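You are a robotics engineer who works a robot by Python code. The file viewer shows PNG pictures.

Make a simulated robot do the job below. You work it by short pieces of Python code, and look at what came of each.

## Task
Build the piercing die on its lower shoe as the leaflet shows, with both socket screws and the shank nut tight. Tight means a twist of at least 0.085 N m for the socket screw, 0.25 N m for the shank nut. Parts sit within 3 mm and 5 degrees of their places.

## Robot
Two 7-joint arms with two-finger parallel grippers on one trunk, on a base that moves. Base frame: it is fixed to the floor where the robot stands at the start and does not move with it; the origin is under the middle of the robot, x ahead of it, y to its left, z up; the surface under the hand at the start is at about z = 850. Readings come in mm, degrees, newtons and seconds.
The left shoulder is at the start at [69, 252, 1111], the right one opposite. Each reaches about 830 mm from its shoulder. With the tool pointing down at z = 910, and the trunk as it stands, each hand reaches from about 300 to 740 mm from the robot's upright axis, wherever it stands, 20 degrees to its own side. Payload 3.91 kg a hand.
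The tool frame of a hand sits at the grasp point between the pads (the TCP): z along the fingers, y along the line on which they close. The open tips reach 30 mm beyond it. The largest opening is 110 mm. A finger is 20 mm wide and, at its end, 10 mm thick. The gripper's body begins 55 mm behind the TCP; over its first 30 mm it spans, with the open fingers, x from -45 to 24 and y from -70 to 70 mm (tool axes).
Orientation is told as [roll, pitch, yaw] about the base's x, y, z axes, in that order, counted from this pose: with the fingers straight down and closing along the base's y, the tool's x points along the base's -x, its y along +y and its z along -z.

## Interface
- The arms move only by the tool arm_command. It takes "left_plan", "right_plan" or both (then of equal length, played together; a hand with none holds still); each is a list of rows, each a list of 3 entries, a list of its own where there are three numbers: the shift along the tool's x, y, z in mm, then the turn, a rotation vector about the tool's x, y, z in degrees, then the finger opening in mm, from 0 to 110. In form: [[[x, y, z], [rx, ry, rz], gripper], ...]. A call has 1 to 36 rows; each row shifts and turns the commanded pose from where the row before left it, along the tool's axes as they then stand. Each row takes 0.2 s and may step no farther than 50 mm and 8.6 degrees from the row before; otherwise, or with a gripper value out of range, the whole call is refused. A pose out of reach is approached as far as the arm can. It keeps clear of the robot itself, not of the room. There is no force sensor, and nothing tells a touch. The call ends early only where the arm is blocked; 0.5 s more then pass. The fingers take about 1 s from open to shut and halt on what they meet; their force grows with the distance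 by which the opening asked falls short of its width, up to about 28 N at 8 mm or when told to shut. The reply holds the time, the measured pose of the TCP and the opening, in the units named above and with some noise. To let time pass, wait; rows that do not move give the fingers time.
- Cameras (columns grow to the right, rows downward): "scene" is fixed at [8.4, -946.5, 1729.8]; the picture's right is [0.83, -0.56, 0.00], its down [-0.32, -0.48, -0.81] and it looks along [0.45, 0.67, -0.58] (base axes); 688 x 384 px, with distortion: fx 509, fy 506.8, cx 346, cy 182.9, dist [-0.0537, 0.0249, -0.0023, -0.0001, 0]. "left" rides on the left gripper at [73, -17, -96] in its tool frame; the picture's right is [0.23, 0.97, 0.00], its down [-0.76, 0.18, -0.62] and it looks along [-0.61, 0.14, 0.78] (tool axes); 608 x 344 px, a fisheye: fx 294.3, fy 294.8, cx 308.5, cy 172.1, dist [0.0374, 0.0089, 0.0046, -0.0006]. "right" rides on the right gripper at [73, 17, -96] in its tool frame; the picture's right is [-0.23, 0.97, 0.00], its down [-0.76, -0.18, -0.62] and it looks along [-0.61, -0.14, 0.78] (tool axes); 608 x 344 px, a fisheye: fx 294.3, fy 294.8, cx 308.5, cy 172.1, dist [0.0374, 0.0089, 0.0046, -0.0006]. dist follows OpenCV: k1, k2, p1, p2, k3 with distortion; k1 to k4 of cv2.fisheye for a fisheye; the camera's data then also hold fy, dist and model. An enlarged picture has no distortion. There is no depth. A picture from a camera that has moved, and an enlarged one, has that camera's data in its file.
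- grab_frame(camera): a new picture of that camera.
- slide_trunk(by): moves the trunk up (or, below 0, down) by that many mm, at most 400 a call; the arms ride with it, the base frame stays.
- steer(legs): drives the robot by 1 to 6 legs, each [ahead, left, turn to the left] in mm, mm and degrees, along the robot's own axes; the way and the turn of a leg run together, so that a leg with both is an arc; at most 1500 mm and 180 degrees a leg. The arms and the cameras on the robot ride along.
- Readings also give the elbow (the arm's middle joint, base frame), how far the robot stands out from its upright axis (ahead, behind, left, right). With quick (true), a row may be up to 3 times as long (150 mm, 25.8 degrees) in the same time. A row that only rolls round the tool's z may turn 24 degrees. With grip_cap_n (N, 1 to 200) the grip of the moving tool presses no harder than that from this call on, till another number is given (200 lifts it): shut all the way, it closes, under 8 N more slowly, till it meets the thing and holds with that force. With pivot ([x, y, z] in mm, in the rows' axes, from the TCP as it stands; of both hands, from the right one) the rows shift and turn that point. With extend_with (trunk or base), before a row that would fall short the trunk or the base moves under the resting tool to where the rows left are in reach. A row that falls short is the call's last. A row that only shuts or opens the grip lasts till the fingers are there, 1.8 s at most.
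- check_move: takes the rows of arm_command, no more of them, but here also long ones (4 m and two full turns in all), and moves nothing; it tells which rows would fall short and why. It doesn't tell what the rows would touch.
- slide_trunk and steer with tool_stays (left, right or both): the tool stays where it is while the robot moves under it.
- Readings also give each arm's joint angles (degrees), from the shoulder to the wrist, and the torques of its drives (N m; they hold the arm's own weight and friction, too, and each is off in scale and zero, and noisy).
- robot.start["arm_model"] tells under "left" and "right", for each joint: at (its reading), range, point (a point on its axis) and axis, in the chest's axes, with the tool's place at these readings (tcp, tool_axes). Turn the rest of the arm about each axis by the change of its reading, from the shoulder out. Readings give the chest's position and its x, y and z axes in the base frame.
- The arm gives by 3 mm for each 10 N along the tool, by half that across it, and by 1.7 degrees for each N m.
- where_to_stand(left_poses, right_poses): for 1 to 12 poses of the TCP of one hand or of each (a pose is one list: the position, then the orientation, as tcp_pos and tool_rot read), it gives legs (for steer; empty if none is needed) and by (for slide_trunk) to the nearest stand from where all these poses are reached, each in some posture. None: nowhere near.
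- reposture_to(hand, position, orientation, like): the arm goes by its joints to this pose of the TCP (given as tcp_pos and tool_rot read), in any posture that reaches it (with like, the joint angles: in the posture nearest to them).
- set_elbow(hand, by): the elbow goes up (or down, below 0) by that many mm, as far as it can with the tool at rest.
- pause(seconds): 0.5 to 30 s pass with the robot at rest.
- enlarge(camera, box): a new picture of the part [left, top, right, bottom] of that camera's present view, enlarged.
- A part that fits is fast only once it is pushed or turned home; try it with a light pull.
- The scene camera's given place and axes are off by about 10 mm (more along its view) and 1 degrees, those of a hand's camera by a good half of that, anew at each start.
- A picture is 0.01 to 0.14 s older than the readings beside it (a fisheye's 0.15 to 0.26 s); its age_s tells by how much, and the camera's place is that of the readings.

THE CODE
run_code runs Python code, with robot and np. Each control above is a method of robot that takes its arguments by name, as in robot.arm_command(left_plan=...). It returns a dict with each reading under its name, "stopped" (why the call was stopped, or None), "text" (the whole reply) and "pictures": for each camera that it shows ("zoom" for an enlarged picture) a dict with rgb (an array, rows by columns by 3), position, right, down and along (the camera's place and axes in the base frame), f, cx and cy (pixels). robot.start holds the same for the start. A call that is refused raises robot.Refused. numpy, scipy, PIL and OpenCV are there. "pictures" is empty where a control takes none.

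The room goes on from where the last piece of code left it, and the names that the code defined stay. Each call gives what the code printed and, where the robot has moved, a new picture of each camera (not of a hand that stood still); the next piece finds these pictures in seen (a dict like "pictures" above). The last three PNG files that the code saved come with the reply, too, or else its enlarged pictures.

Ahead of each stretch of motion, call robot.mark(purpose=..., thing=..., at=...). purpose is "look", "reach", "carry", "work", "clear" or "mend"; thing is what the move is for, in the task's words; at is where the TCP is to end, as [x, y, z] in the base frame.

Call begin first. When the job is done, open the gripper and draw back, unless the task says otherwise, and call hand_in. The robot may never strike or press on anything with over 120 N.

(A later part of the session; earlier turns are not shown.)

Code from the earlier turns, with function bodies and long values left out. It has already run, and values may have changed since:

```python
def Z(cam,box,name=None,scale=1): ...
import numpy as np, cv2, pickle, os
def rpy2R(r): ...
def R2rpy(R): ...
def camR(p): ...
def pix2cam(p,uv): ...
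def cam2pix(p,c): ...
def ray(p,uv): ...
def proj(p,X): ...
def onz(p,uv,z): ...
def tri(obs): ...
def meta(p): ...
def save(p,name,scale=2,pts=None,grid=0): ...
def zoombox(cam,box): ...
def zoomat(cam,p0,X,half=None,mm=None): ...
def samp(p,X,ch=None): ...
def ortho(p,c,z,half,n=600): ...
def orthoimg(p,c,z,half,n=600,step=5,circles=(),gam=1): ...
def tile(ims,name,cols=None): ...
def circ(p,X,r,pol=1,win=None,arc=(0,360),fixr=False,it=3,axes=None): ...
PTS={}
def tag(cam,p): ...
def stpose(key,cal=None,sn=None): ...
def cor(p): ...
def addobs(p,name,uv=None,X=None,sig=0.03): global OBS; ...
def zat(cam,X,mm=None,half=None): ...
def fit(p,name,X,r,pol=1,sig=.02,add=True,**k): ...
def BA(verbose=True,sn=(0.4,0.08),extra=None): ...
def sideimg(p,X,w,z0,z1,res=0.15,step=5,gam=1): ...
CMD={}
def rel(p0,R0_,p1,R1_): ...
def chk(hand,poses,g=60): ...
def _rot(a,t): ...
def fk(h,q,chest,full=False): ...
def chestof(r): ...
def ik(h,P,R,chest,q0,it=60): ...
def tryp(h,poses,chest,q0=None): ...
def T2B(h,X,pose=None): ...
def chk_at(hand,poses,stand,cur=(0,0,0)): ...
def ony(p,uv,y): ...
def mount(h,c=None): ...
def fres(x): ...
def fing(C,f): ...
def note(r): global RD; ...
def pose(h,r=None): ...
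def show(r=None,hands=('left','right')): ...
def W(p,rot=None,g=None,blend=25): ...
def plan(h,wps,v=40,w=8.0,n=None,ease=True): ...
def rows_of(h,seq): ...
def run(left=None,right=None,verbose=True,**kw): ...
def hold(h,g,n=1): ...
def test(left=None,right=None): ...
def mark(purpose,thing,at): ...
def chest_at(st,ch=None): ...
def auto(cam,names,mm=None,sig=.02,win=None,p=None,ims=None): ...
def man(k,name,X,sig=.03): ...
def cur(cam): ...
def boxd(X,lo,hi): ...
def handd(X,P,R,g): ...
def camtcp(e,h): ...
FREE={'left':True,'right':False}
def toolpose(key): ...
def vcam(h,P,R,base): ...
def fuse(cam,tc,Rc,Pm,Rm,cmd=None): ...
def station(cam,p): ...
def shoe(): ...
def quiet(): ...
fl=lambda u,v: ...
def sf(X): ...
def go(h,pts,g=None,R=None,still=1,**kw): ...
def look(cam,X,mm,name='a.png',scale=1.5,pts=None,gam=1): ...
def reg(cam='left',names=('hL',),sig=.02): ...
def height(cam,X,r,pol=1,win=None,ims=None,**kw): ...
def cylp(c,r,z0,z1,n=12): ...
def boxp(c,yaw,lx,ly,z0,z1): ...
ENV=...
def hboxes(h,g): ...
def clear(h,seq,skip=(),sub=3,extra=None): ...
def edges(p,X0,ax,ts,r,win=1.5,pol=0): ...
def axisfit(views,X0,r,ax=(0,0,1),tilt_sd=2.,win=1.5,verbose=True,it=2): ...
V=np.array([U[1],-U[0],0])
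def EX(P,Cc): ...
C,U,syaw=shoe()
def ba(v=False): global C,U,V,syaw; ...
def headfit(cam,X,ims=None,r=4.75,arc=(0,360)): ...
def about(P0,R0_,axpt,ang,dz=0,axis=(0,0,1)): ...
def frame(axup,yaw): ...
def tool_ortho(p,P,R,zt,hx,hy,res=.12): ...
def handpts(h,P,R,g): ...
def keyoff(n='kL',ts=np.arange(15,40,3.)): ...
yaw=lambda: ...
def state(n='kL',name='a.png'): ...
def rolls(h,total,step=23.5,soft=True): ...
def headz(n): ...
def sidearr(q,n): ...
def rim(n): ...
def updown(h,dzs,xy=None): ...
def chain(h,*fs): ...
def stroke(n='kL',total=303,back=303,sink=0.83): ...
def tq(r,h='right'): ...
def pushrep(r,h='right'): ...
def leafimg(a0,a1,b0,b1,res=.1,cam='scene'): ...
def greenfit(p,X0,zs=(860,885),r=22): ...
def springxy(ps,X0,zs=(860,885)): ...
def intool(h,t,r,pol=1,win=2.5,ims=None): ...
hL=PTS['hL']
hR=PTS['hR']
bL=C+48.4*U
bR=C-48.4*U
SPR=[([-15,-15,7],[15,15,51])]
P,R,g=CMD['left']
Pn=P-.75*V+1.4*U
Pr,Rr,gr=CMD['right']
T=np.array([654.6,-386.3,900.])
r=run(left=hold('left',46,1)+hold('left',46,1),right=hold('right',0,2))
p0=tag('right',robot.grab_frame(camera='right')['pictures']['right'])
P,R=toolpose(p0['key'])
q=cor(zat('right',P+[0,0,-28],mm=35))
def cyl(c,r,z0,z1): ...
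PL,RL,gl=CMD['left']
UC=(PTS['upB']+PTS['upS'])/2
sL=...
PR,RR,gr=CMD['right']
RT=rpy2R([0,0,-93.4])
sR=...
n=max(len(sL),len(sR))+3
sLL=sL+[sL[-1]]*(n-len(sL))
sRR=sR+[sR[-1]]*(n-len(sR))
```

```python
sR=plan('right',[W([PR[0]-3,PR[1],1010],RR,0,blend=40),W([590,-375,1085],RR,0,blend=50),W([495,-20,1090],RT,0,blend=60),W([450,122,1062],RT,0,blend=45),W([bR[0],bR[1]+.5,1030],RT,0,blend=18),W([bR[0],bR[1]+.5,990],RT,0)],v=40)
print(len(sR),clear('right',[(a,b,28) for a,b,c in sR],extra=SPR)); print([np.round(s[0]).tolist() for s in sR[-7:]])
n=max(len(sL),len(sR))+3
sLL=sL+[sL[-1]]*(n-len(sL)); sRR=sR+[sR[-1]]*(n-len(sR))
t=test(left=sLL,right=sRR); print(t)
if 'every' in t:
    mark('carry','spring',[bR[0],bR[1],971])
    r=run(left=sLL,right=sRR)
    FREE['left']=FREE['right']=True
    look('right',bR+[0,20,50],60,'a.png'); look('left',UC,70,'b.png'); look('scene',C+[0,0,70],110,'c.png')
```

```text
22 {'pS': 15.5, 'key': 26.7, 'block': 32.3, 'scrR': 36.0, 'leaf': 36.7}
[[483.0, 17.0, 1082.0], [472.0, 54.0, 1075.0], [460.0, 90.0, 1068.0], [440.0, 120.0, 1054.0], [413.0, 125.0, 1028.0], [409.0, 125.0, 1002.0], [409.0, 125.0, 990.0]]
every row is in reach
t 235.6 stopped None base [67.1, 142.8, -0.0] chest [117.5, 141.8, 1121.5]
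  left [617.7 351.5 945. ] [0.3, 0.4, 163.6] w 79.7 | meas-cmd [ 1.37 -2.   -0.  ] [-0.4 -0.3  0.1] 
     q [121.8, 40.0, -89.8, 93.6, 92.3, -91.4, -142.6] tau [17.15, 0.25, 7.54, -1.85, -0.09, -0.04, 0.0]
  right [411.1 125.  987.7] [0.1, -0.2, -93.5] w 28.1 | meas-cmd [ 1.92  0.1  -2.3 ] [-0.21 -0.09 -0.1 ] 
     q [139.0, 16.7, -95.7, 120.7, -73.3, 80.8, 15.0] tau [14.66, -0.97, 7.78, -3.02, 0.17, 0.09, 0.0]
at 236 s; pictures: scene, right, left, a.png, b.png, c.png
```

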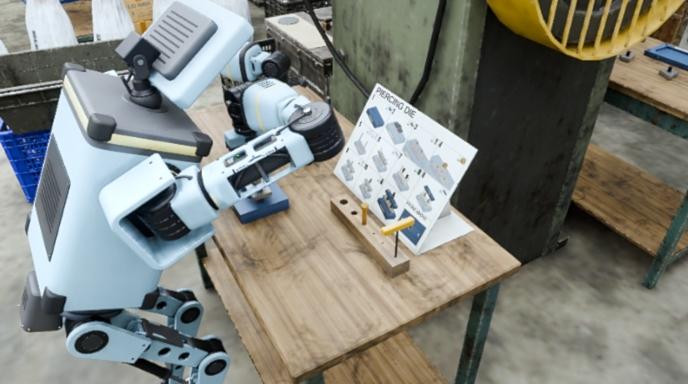

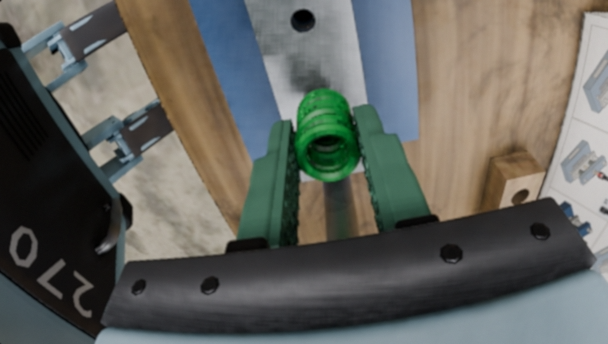

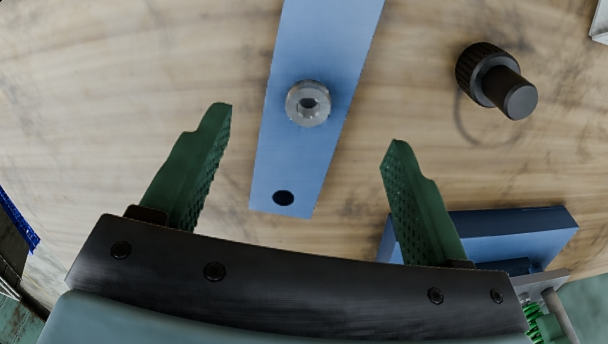

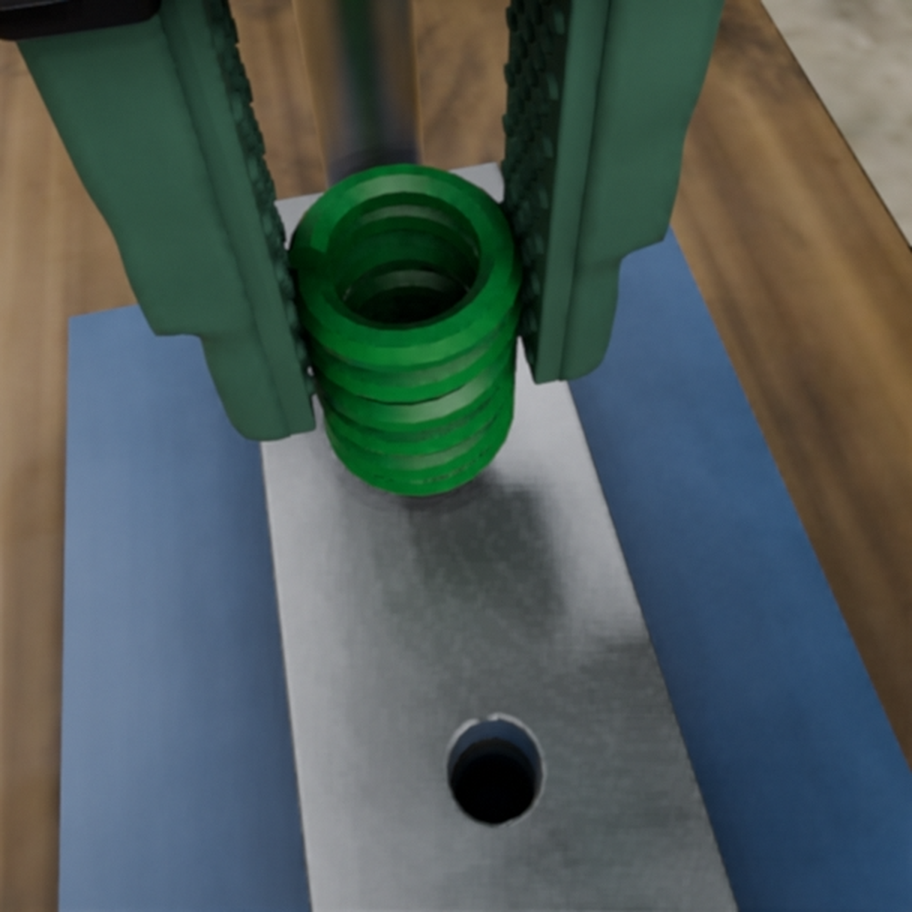

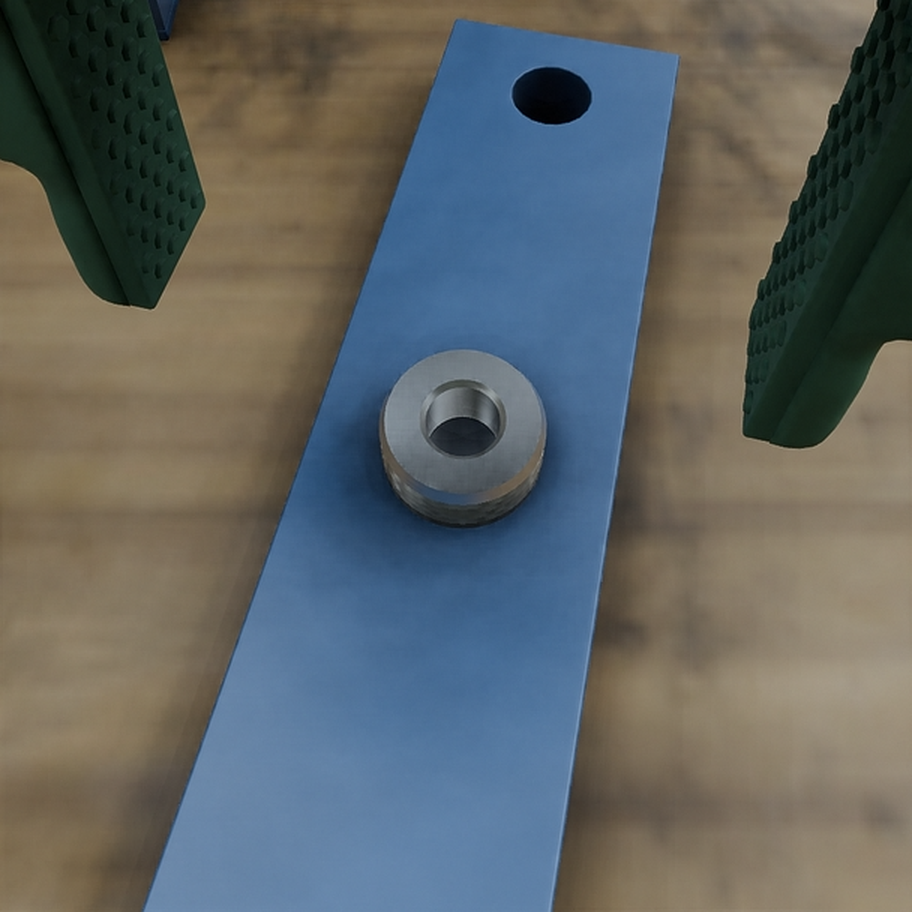

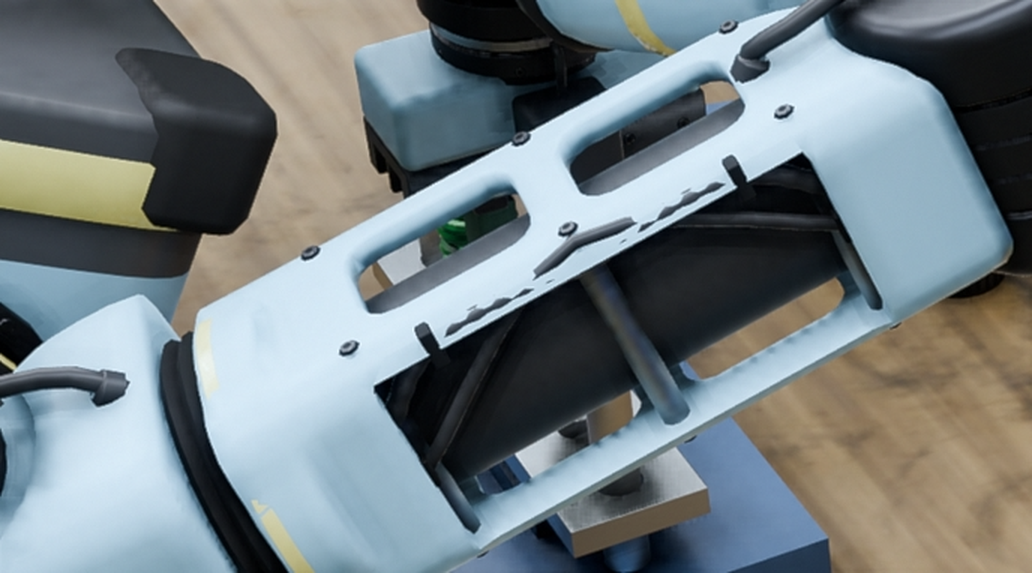

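```python
ims=[]
q=cor(zat('right',C+[0,0,36],mm=14)); X,rr,e=circ(q,C+[0,0,36],6.75,1,win=2.5); print('centre hole',sf(X),2*rr,e); ims.append(orthoimg(q,X,921,12,n=300,circles=[(X[0],X[1],rr)]))
P,R=toolpose(q['key']); print('tool',P,R2rpy(R),'spring bottom',sf(P+R@[0,0,50.2]))
p=auto('left',['upS'],ims=None); kL=p['key']; PLt,RLt=toolpose(kL); print('left tool',PLt,R2rpy(RLt),CMD['left'][0])
q=cor(zat('left',UC+[0,0,13],mm=20)); X,rr,e=circ(q,UC+[0,0,13],6.3,1,win=1); print('bore',X-UC,2*rr,e); ims.append(orthoimg(q,X,X[2],16,n=300,circles=[(X[0],X[1],rr)]))
q=cor(zat('left',[634,227,880],mm=45)); 
ims.append(orthoimg(q,np.array([634,227,0.]),904,30,n=300)); ims.append(orthoimg(q,np.array([634,227,0.]),873,30,n=300))
tile(ims,'a.png',cols=2)
tile([sideimg(q,np.array([634,227,0.]),35,840,915,res=.1)],'c.png')
q=cor(zat('left',UC,mm=110)); tile([orthoimg(q,UC,869,110,n=900,step=10)],'b.png')
```

```text
centre hole [-0.03 -0.7  36.  ] 13.186246960799792 0.07255362571101465
tool [409.9  124.85 988.99] [  0.04  -0.1  -93.49] spring bottom [  0.73 -48.01  53.63]
  left upS off [-0.07  0.78  0.  ] d=17.94 e=0.03 
left tool [616.46 352.96 944.88] [  0.18   0.29 163.57] [616.33 353.5  945.  ]
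bore [ 0.3   0.32 13.  ] 13.586943134154561 0.13114274603480958
Traceback (most recent call last):
  File "code123", line 10, in <module>
    q=cor(zat('left',UC,mm=110)); tile([orthoimg(q,UC,869,110,n=900,step=10)],'b.png')
          ~~~^^^^^^^^^^^^^^^^^^
Refused: -1.0 is not a number from 0 to 344
at 236 s; pictures: a.png, c.png
```

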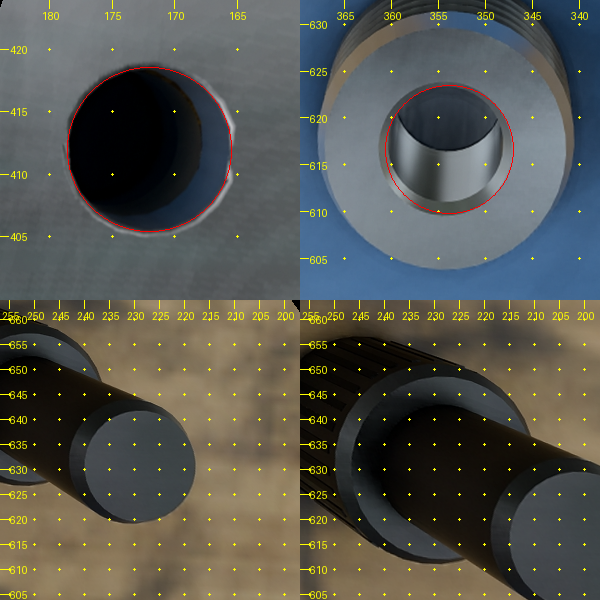

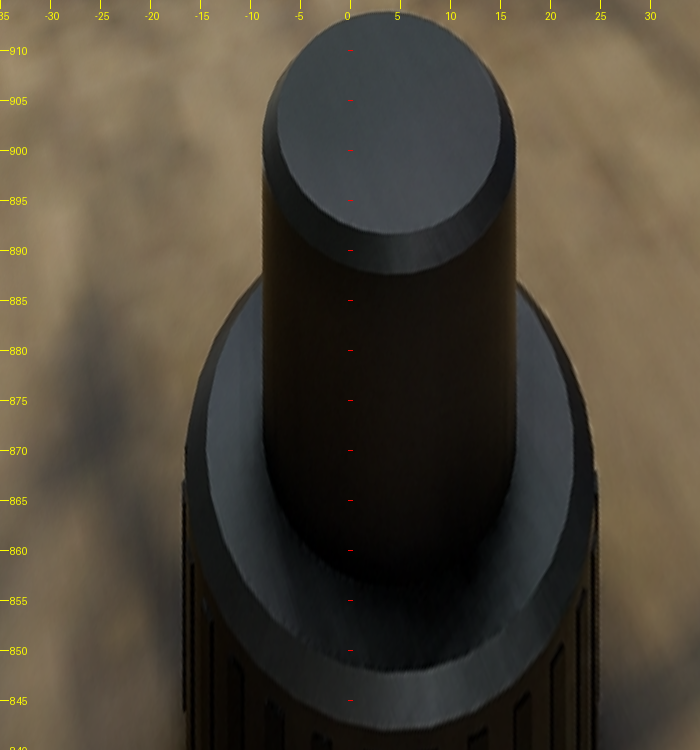

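```python
PTS['nut']=np.array([630.7,229.,904.]); ENV['nut']=np.r_[cyl(PTS['nut'],20.5,850,873),cyl(PTS['nut'],12.6,873,904)]
FREE['left']=FREE['right']=False
P,R,g=CMD['right']; Pn=P-.75*V-.9*U
mark('carry','spring',[Pn[0],Pn[1],971.5])
sR=[(Pn+[0,0,d],R,g) for d in (-1.5,-4,-7,-10,-13,-15.5,-17.3,-18.3,-18.3,-18.3)]
Pl,Rl,gl=CMD['left']; T=np.array([616.5,354.6,883.])
sL=plan('left',[W([T[0],T[1],915],Rl,74,blend=10),W(T,Rl,70)],n=7); sL=sL+[sL[-1]]*3
print(clear('left',sL))
r=run(left=sL,right=sR); pushrep(r,'right')
look('right',bR+[0,10,50],40,'a.png')
look('left',UC,55,'b.png')
```

```text
{'upper': 7.3}
t 237.7 stopped None base [67.1, 142.8, -0.0] chest [116.0, 142.9, 1123.0]
  left [616.8 354.1 883.4] [0.4, 0.2, 163.6] w 70.7 | meas-cmd [ 0.3 -0.5  0.4] [-0.44 -0.08  0.1 ] 
     q [116.4, 39.7, -93.6, 92.8, 88.1, -84.7, -143.0] tau [17.55, 0.19, 7.48, -1.29, -0.05, -0.06, -0.01]
  right [409.2 123.5 970.4] [0.2, -0.3, -93.5] w 28.1 | meas-cmd [ 0.82 -0.55 -1.3 ] [-0.31 -0.18 -0.1 ] 
     q [137.3, 16.5, -97.8, 121.4, -75.9, 79.2, 15.7] tau [13.54, -2.02, 6.53, -2.19, 0.06, -0.08, 0.0]
t 237.7 cmd z 971.7 meas-cmd [ 0.82 -0.55 -1.3 ] tau [13.54, -2.02, 6.53, -2.19] w 28.1
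at 238 s; pictures: scene, right, left, a.png, b.png
```

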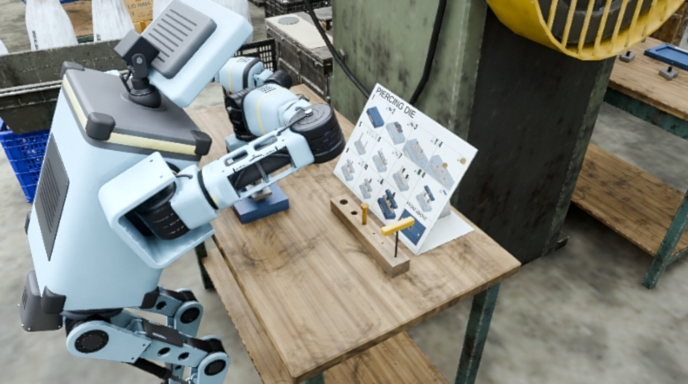

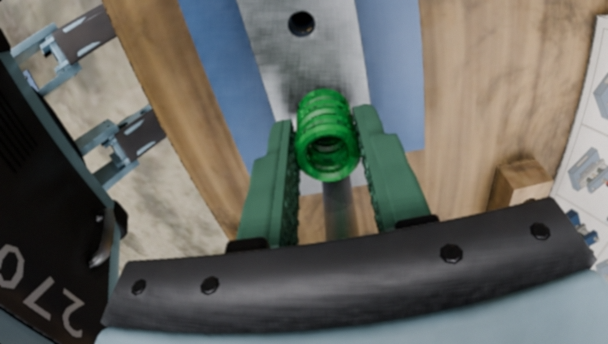

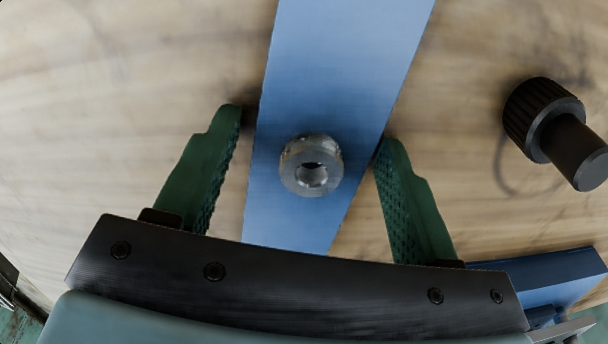

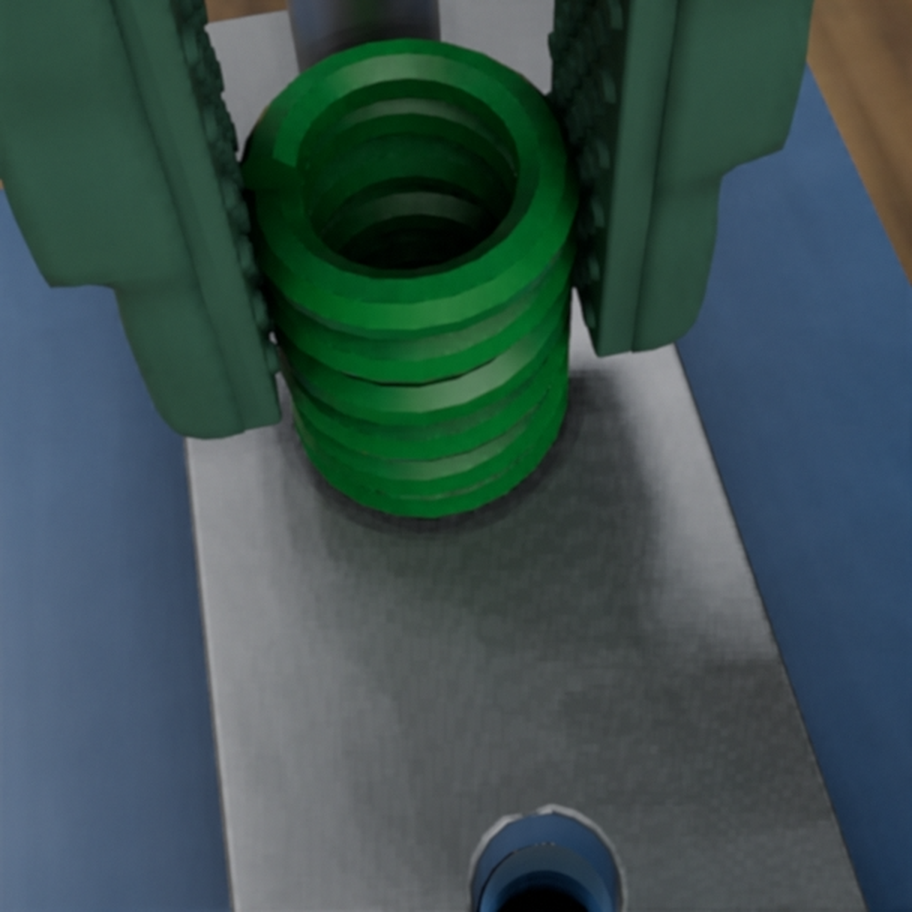

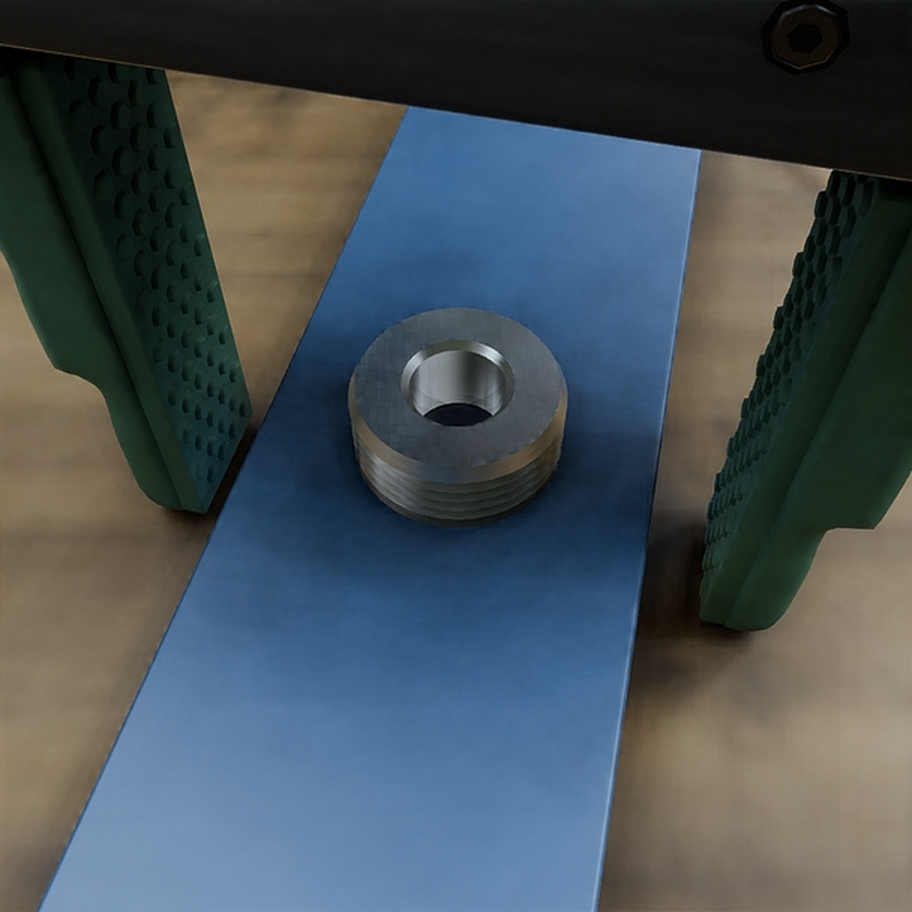

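```python
mark('reach','upper shoe',CMD['left'][0])
r=run(left=hold('left',0,2),right=hold('right',46,2))
def plate_edges(h,zt,xs,half=26.5,win=2.5):
    """edges of a held plate's top in the tool frame"""
    out=[]
    p0=tag(h,robot.grab_frame(camera=h)['pictures'][h]); P,R=toolpose(p0['key'])
    for x in xs:
        row=[]
        for sg in (-1,1):
            X=P+R@np.array([x,sg*half,zt])
            try: q=cor(zat(h,X,mm=12))
            except Exception as ex: row.append(np.nan); continue
            ss=np.arange(-win,win,.04); aa=np.arange(-3,3,.25)
            I=samp(q,X+aa[:,None,None]*R[:,0]+ss[None,:,None]*R[:,1]).astype(float).mean(0)
            from scipy.ndimage import gaussian_filter1d as gf
            d=np.linalg.norm(gf(I,3,axis=0,order=1),axis=1); row.append(sg*half+ss[5+np.argmax(d[5:-5])])
        out.append([x]+row)
    return np.array(out)
ims=[]
print('boss',intool('left',(0,0,1.),12.9,0,win=1,ims=ims))
E=plate_edges('left',14,[-55,-40,25,40,50]); print(E, (E[:,1]+E[:,2])/2, E[:,2]-E[:,1])
print('bore',intool('left',(0,0,1.),7.1,0,win=.6,ims=ims))
tile(ims,'a.png')
look('right',bR+[0,10,50],40,'b.png')
```

```text
t 238.7 stopped None base [67.1, 142.8, -0.0] chest [116.2, 142.7, 1122.9]
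  left [616.6 353.8 883.3] [0.3, 0.1, 163.6] w 54.0 | meas-cmd [ 0.1 -0.8  0.3] [-0.32 -0.01  0.1 ] 
     q [116.4, 39.8, -93.6, 92.9, 88.0, -84.8, -142.9] tau [18.68, 1.54, 8.13, -2.27, -0.61, -0.27, -0.03]
  right [409.8 122.5 971.1] [0.2, -0.3, -93.5] w 46.2 | meas-cmd [ 1.42 -1.55 -0.6 ] [-0.31 -0.18 -0.1 ] 
     q [137.1, 16.4, -98.0, 121.5, -76.2, 79.0, 15.8] tau [14.24, -1.33, 7.82, -2.62, 0.12, 0.01, 0.01]
boss (array([ 0.01, -0.09,  1.  ]), np.float64(25.858379073861798), np.float64(0.02743748931376011))
[[-55.   -26.96  27.  ]
 [-40.   -26.96  27.  ]
 [ 25.   -26.96  26.88]
 [ 40.   -26.92  26.84]
 [ 50.   -26.92  26.84]] [ 0.02  0.02 -0.04 -0.04 -0.04] [53.96 53.96 53.84 53.76 53.76]
bore (array([-0.12, -0.04,  1.  ]), np.float64(14.125047999651589), np.float64(0.05388147747212946))
at 239 s; pictures: scene, right, left, a.png, b.png
```

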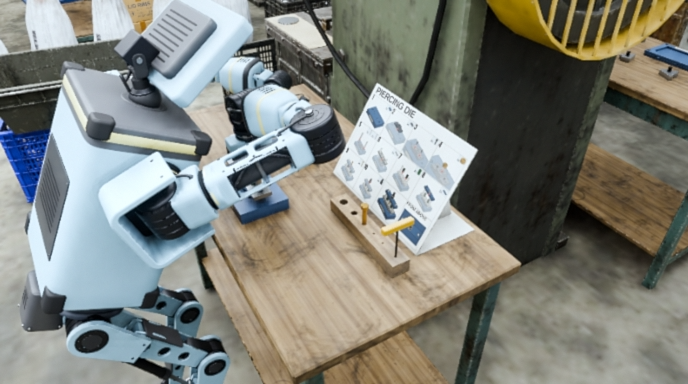

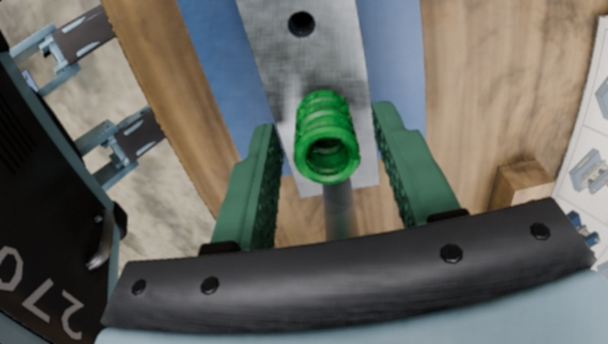

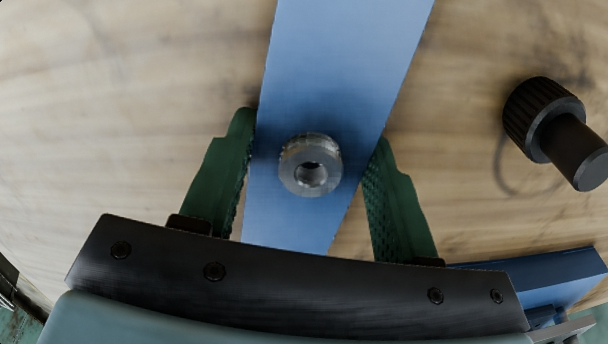

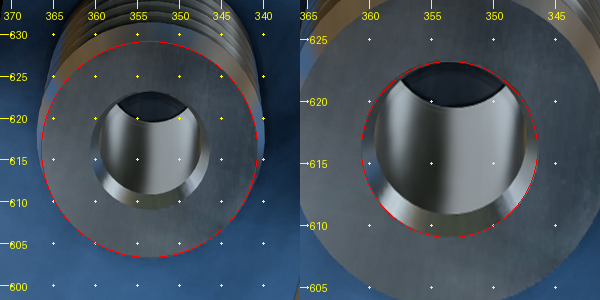

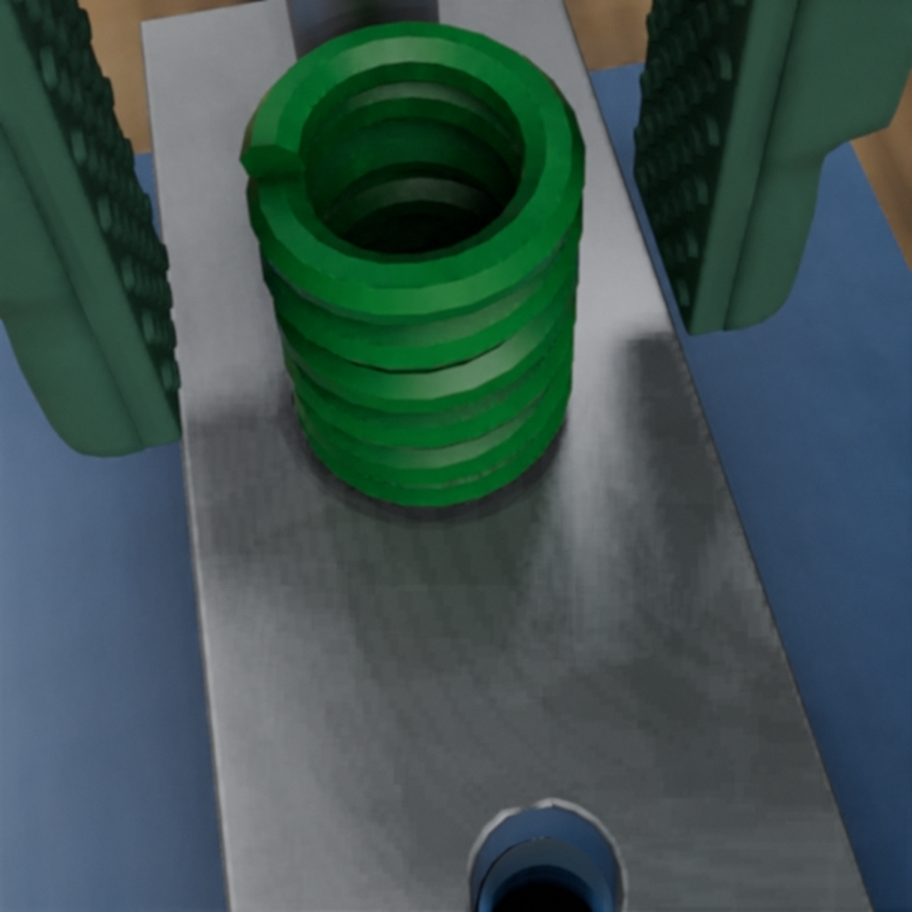

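```python
ENV['sprR']=cyl(bR,14,921,965); ENV.pop('upper',None)
PL,RL,gl=CMD['left']; RT=rpy2R([0,0,-93.375])
sL=plan('left',[W([PL[0],PL[1],960],RL,0,blend=30),W([570,320,1050],[0,0,-165],0,blend=50),W([470,230,1068],[0,0,-115],0,blend=40),W([C[0]-.5,C[1],1064],RT,0,blend=12),W([C[0]-.5,C[1],1046],RT,0)],v=30,w=7)
UPX=[([-106,-27,14],[106,27,34])]
print(len(sL),clear('left',[(a,b,54) for a,b,c in sL],extra=UPX))
PR,RR,gr=CMD['right']; pu=PTS['punch']
sR=plan('right',[W([PR[0],PR[1],1052],RR,46,blend=20),W([500,-10,1065],RR,42,blend=60),W([pu[0]-3,pu[1]+5,1050],RR,40,blend=25),W([pu[0],pu[1],1010],RR,40)],v=40)
print(len(sR),clear('right',sR))
sL=[(PL+[0,0,2],RL,0),(PL+[0,0,6],RL,0)]+sL
n=max(len(sL),len(sR))+3
sLL=sL+[sL[-1]]*(n-len(sL)); sRR=sR+[sR[-1]]*(n-len(sR))
print(test(left=sLL,right=sRR))
for a,b in list(zip(sLL,sRR))[::2]: print(np.round(a[0]),np.round(R2rpy(a[1])[2]),np.round(b[0]))
```

```text
20 {'pB': 7.0, 'pS': 8.0}
13 {'sprR': 8.2, 'pS': 19.8, 'punch': 29.2}
every row is in reach
[616. 355. 885.] 164.0 [408. 124. 989.]
[616. 355. 896.] 164.0 [ 419.  109. 1053.]
[614. 353. 954.] 164.0 [ 461.   47. 1059.]
[598. 341. 995.] 176.0 [ 502.  -16. 1062.]
[ 577.  325. 1031.] -171.0 [ 541.  -80. 1057.]
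[ 553.  304. 1050.] -157.0 [ 578. -144. 1045.]
[ 527.  281. 1058.] -144.0 [ 583. -153. 1010.]
[ 500.  257. 1063.] -130.0 [ 583. -153. 1010.]
[ 473.  232. 1066.] -117.0 [ 583. -153. 1010.]
[ 438.  198. 1066.] -103.0 [ 583. -153. 1010.]
[ 412.  173. 1055.] -93.0 [ 583. -153. 1010.]
[ 412.  173. 1046.] -93.0 [ 583. -153. 1010.]
[ 412.  173. 1046.] -93.0 [ 583. -153. 1010.]
at 239 s; pictures: scene
```

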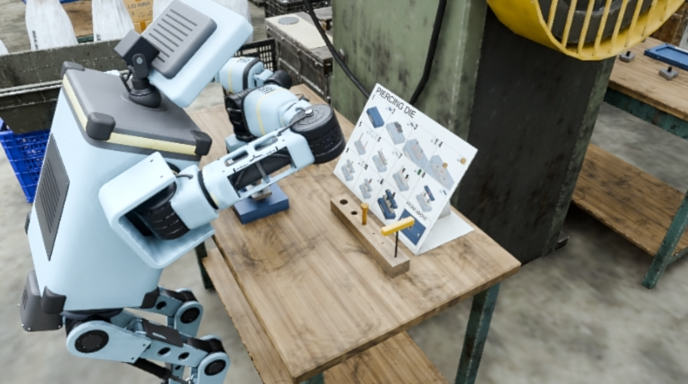

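```python
sL1=hold('left',0,len(sR)-7)+updown('left',[2,6,14,26,40,52,60,63,63,63])
sR1=sR+[sR[-1]]*3
mark('reach','punch',[pu[0],pu[1],972])
r=run(left=sL1,right=sR1)
FREE['right']=True
print('boss',intool('left',(0,0,1.),12.9,0,win=1))
E=plate_edges('left',14,[-55,-40,25,40,50]); print((E[:,1]+E[:,2])/2, E[:,2]-E[:,1])
look('right',pu+[0,0,-25],45,'a.png'); look('scene',C+[0,0,70],110,'b.png'); look('scene',pu+[0,0,-35],50,'c.png')
```

```text
t 242.7 stopped None base [67.1, 142.8, -0.0] chest [117.2, 142.2, 1122.9]
  left [617.5 354.6 945.6] [0.4, 0.1, 163.6] w 53.9 | meas-cmd [ 1.   0.  -0.4] [-0.41  0.02  0.1 ] 
     q [121.2, 40.2, -89.7, 93.4, 92.1, -91.5, -142.9] tau [25.59, 0.41, 13.05, -1.95, -0.02, -0.06, -0.02]
  right [ 582.7 -154.  1009.5] [-0.1, -0.4, -93.5] w 40.6 | meas-cmd [-0.48 -1.12 -0.5 ] [-0.39  0.12 -0.1 ] 
     q [134.0, 52.4, -95.9, 99.8, -80.1, 94.8, -39.4] tau [15.88, -4.3, 8.89, -1.84, 0.14, 0.02, 0.05]
boss (array([-0.  , -0.17,  1.  ]), np.float64(25.805844038784706), np.float64(0.023001833440528863))
[ 0.04  0.   -0.06 -0.08 -0.08] [53.92 53.92 53.88 53.92 53.92]
at 243 s; pictures: scene, right, left, a.png, b.png, c.png
```

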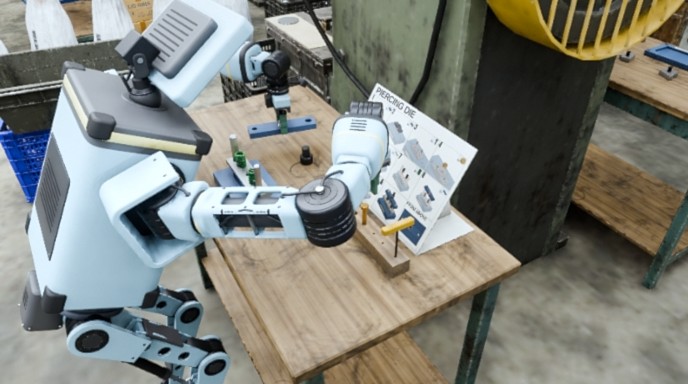

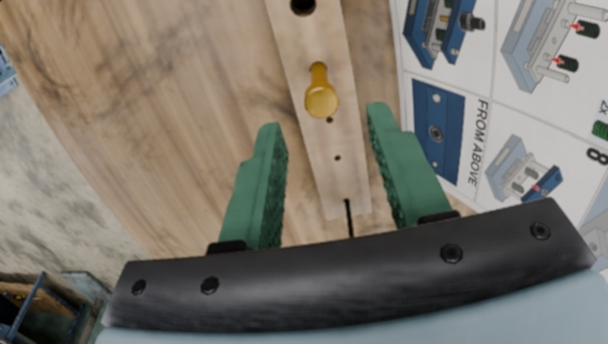

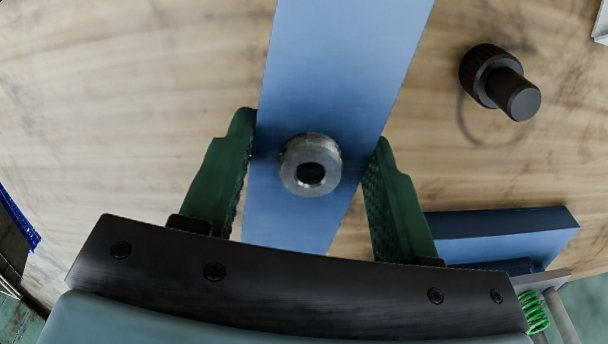

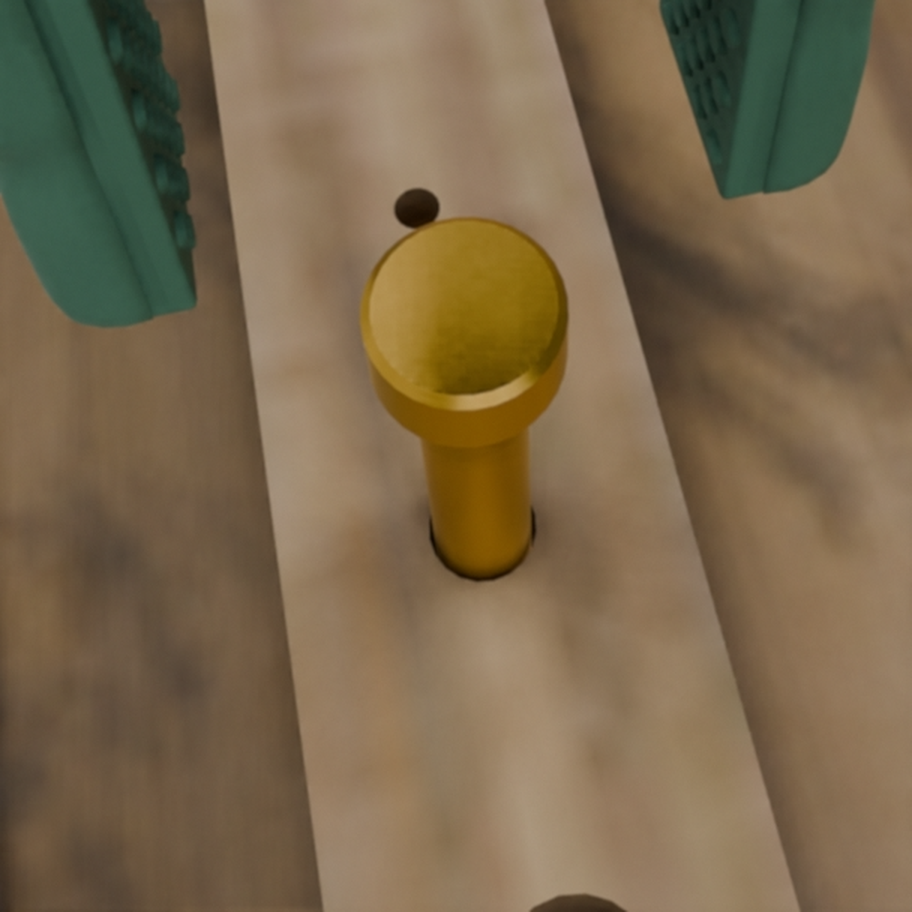

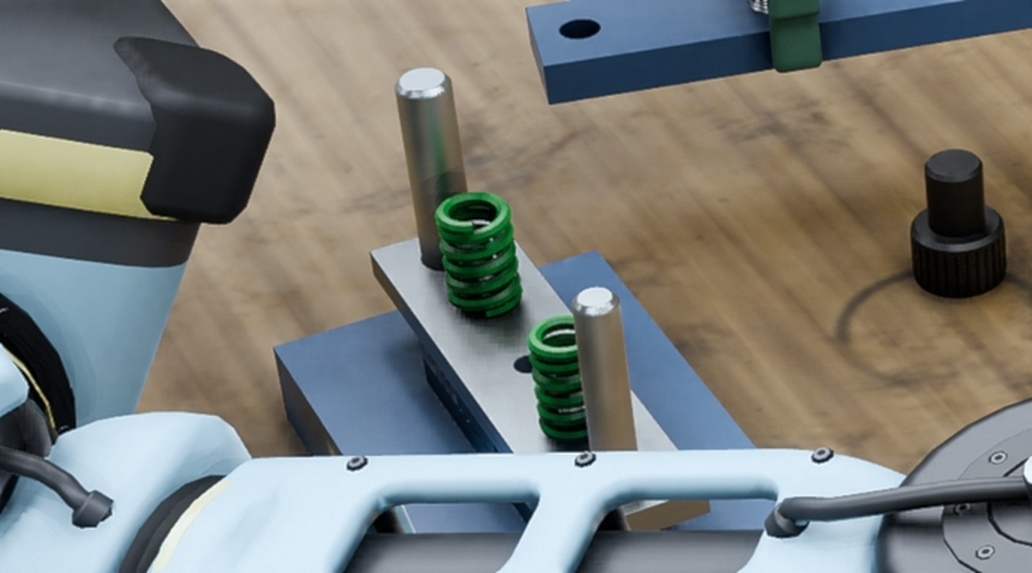

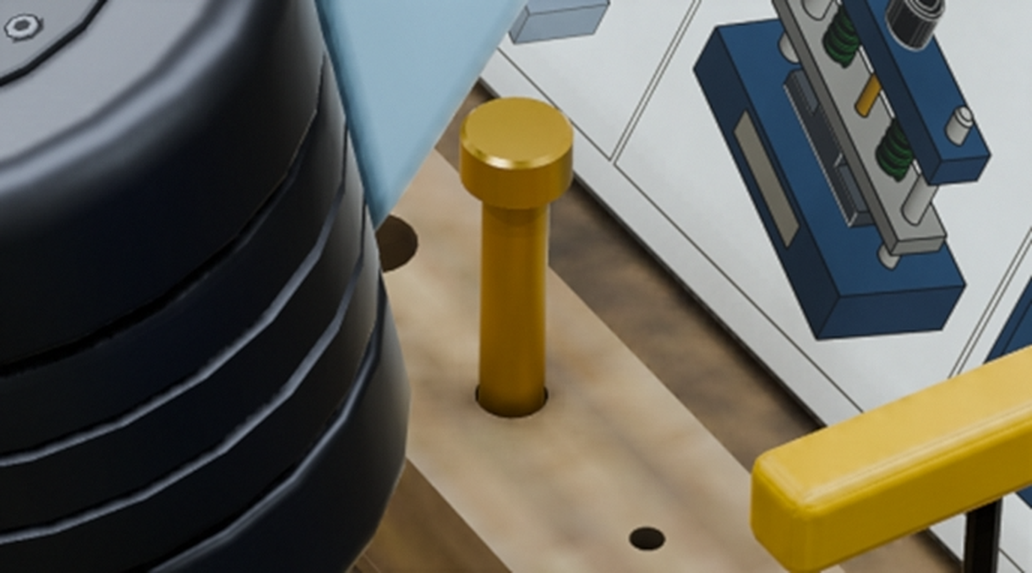

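```python
ims=[]
for nm,h0,rt in (('L',hL,8.3),('R',hR,5.9)):
    q=cor(zat('scene',np.r_[h0[:2],995],mm=30)); X,rr,e=circ(q,np.r_[h0[:2],1003.5],rt,-1,win=2.5); print(nm,'post top scene',sf(X),2*rr,e); ims.append(orthoimg(q,X,1003.5,16,n=300,circles=[(X[0],X[1],rr)]))
    ims.append(sideimg(q,h0,20,975,1015,res=40/300))
q=cor(zat('right',pu+[0,0,-28],mm=36)); qs=cor(zat('scene',pu+[0,0,-28],mm=45))
X,ax=axisfit([(q,np.arange(-58,-32,3)),(qs,np.arange(-56,-18,3))],pu,6.); print('punch axis',X,np.degrees(ax[:2]))
ims.append(sideimg(qs,X,20,925,965,res=40/300))
ims.append(orthoimg(q,X,951,15,n=300,circles=[(X[0],X[1],10),(X[0],X[1],9)]))
print(toolpose(q['key'])[0]-CMD['right'][0],R2rpy(toolpose(q['key'])[1]))
tile(ims,'a.png',cols=3)
```

```text
L post top scene [ -0.48  86.66 118.35] 17.152695976175124 0.11404974126198386
R post top scene [ -0.16 -89.04 118.35] 12.175035070058856 0.09951402370573259
   right n 8 of 9 width 11.93 off [ 0.07 -0.06 -0.   -0.01  0.    0.01 -0.   -0.01]
   scene n 11 of 13 width 11.68 off [-0.16 -0.07 -0.02  0.04  0.04  0.03  0.08  0.09 -0.13 -0.07 -0.03]
punch axis [ 582.18 -153.94  950.14] [ 0.06 -0.06]
[-0.18 -0.44 -0.16] [ -0.03  -0.27 -93.49]
at 243 s; pictures: a.png
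```

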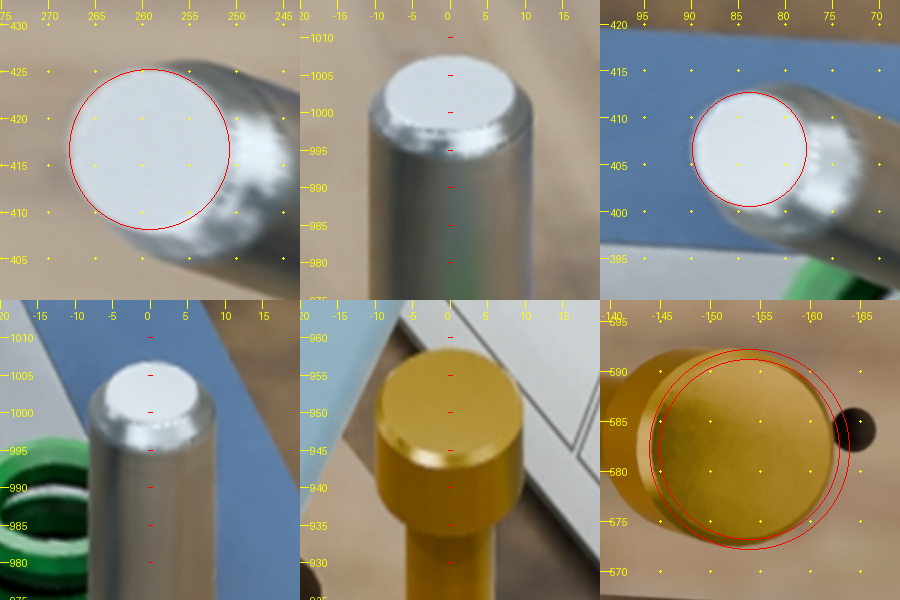

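```python
PL,RL,gl=CMD['left']
sL=plan('left',[W([600,342,1005],[0,0,-184],0,blend=40),W([560,312,1052],[0,0,-160],0,blend=50),W([470,230,1068],[0,0,-115],0,blend=40),W([C[0]-1,C[1],1063],RT,0,blend=12),W([C[0]-1,C[1],1045],RT,0)],v=28,w=7)
print(len(sL),clear('left',[(a,b,54) for a,b,c in sL],extra=UPX))
PR,RR,gr=CMD['right']; T=np.array([582.4,-153.2,971.5])
sR=plan('right',[W([T[0],T[1],990],RR,36,blend=8),W(T,RR,34)],n=6)
n=len(sL)+3
sLL=sL+[sL[-1]]*3; sRR=sR+[sR[-1]]*(n-len(sR))
t=test(left=sLL,right=sRR); print(t)
if 'every' in t:
    mark('carry','upper shoe',[C[0],C[1],999])
    r=run(left=sLL,right=sRR)
    look('scene',C+[0,0,100],110,'a.png'); look('left',C+[0,0,100],75,'b.png'); look('right',pu+[0,0,-15],35,'c.png')
```

```text
18 {'pB': 6.0, 'pS': 7.0}
every row is in reach
t 247.0 stopped None base [67.1, 142.8, -0.0] chest [117.8, 142.8, 1119.8]
  left [ 410.5  171.8 1043.8] [0.0, 0.1, -93.2] w 53.9 | meas-cmd [-0.53 -0.92 -1.2 ] [ 0.1  -0.01  0.17] 
     q [143.5, 20.3, -90.2, 119.7, 114.1, -86.1, 5.5] tau [17.8, 2.94, 10.95, -7.05, -0.01, -0.09, -0.03]
  right [ 583.3 -153.8  970.4] [-0.2, -0.4, -93.5] w 34.6 | meas-cmd [ 0.9 -0.6 -1.1] [-0.39  0.22 -0.1 ] 
     q [132.0, 52.8, -98.9, 101.0, -82.2, 90.4, -39.2] tau [15.16, -4.21, 8.4, -2.06, 0.07, 0.03, -0.01]
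at 247 s; pictures: scene, right, left, a.png, b.png, c.png
```

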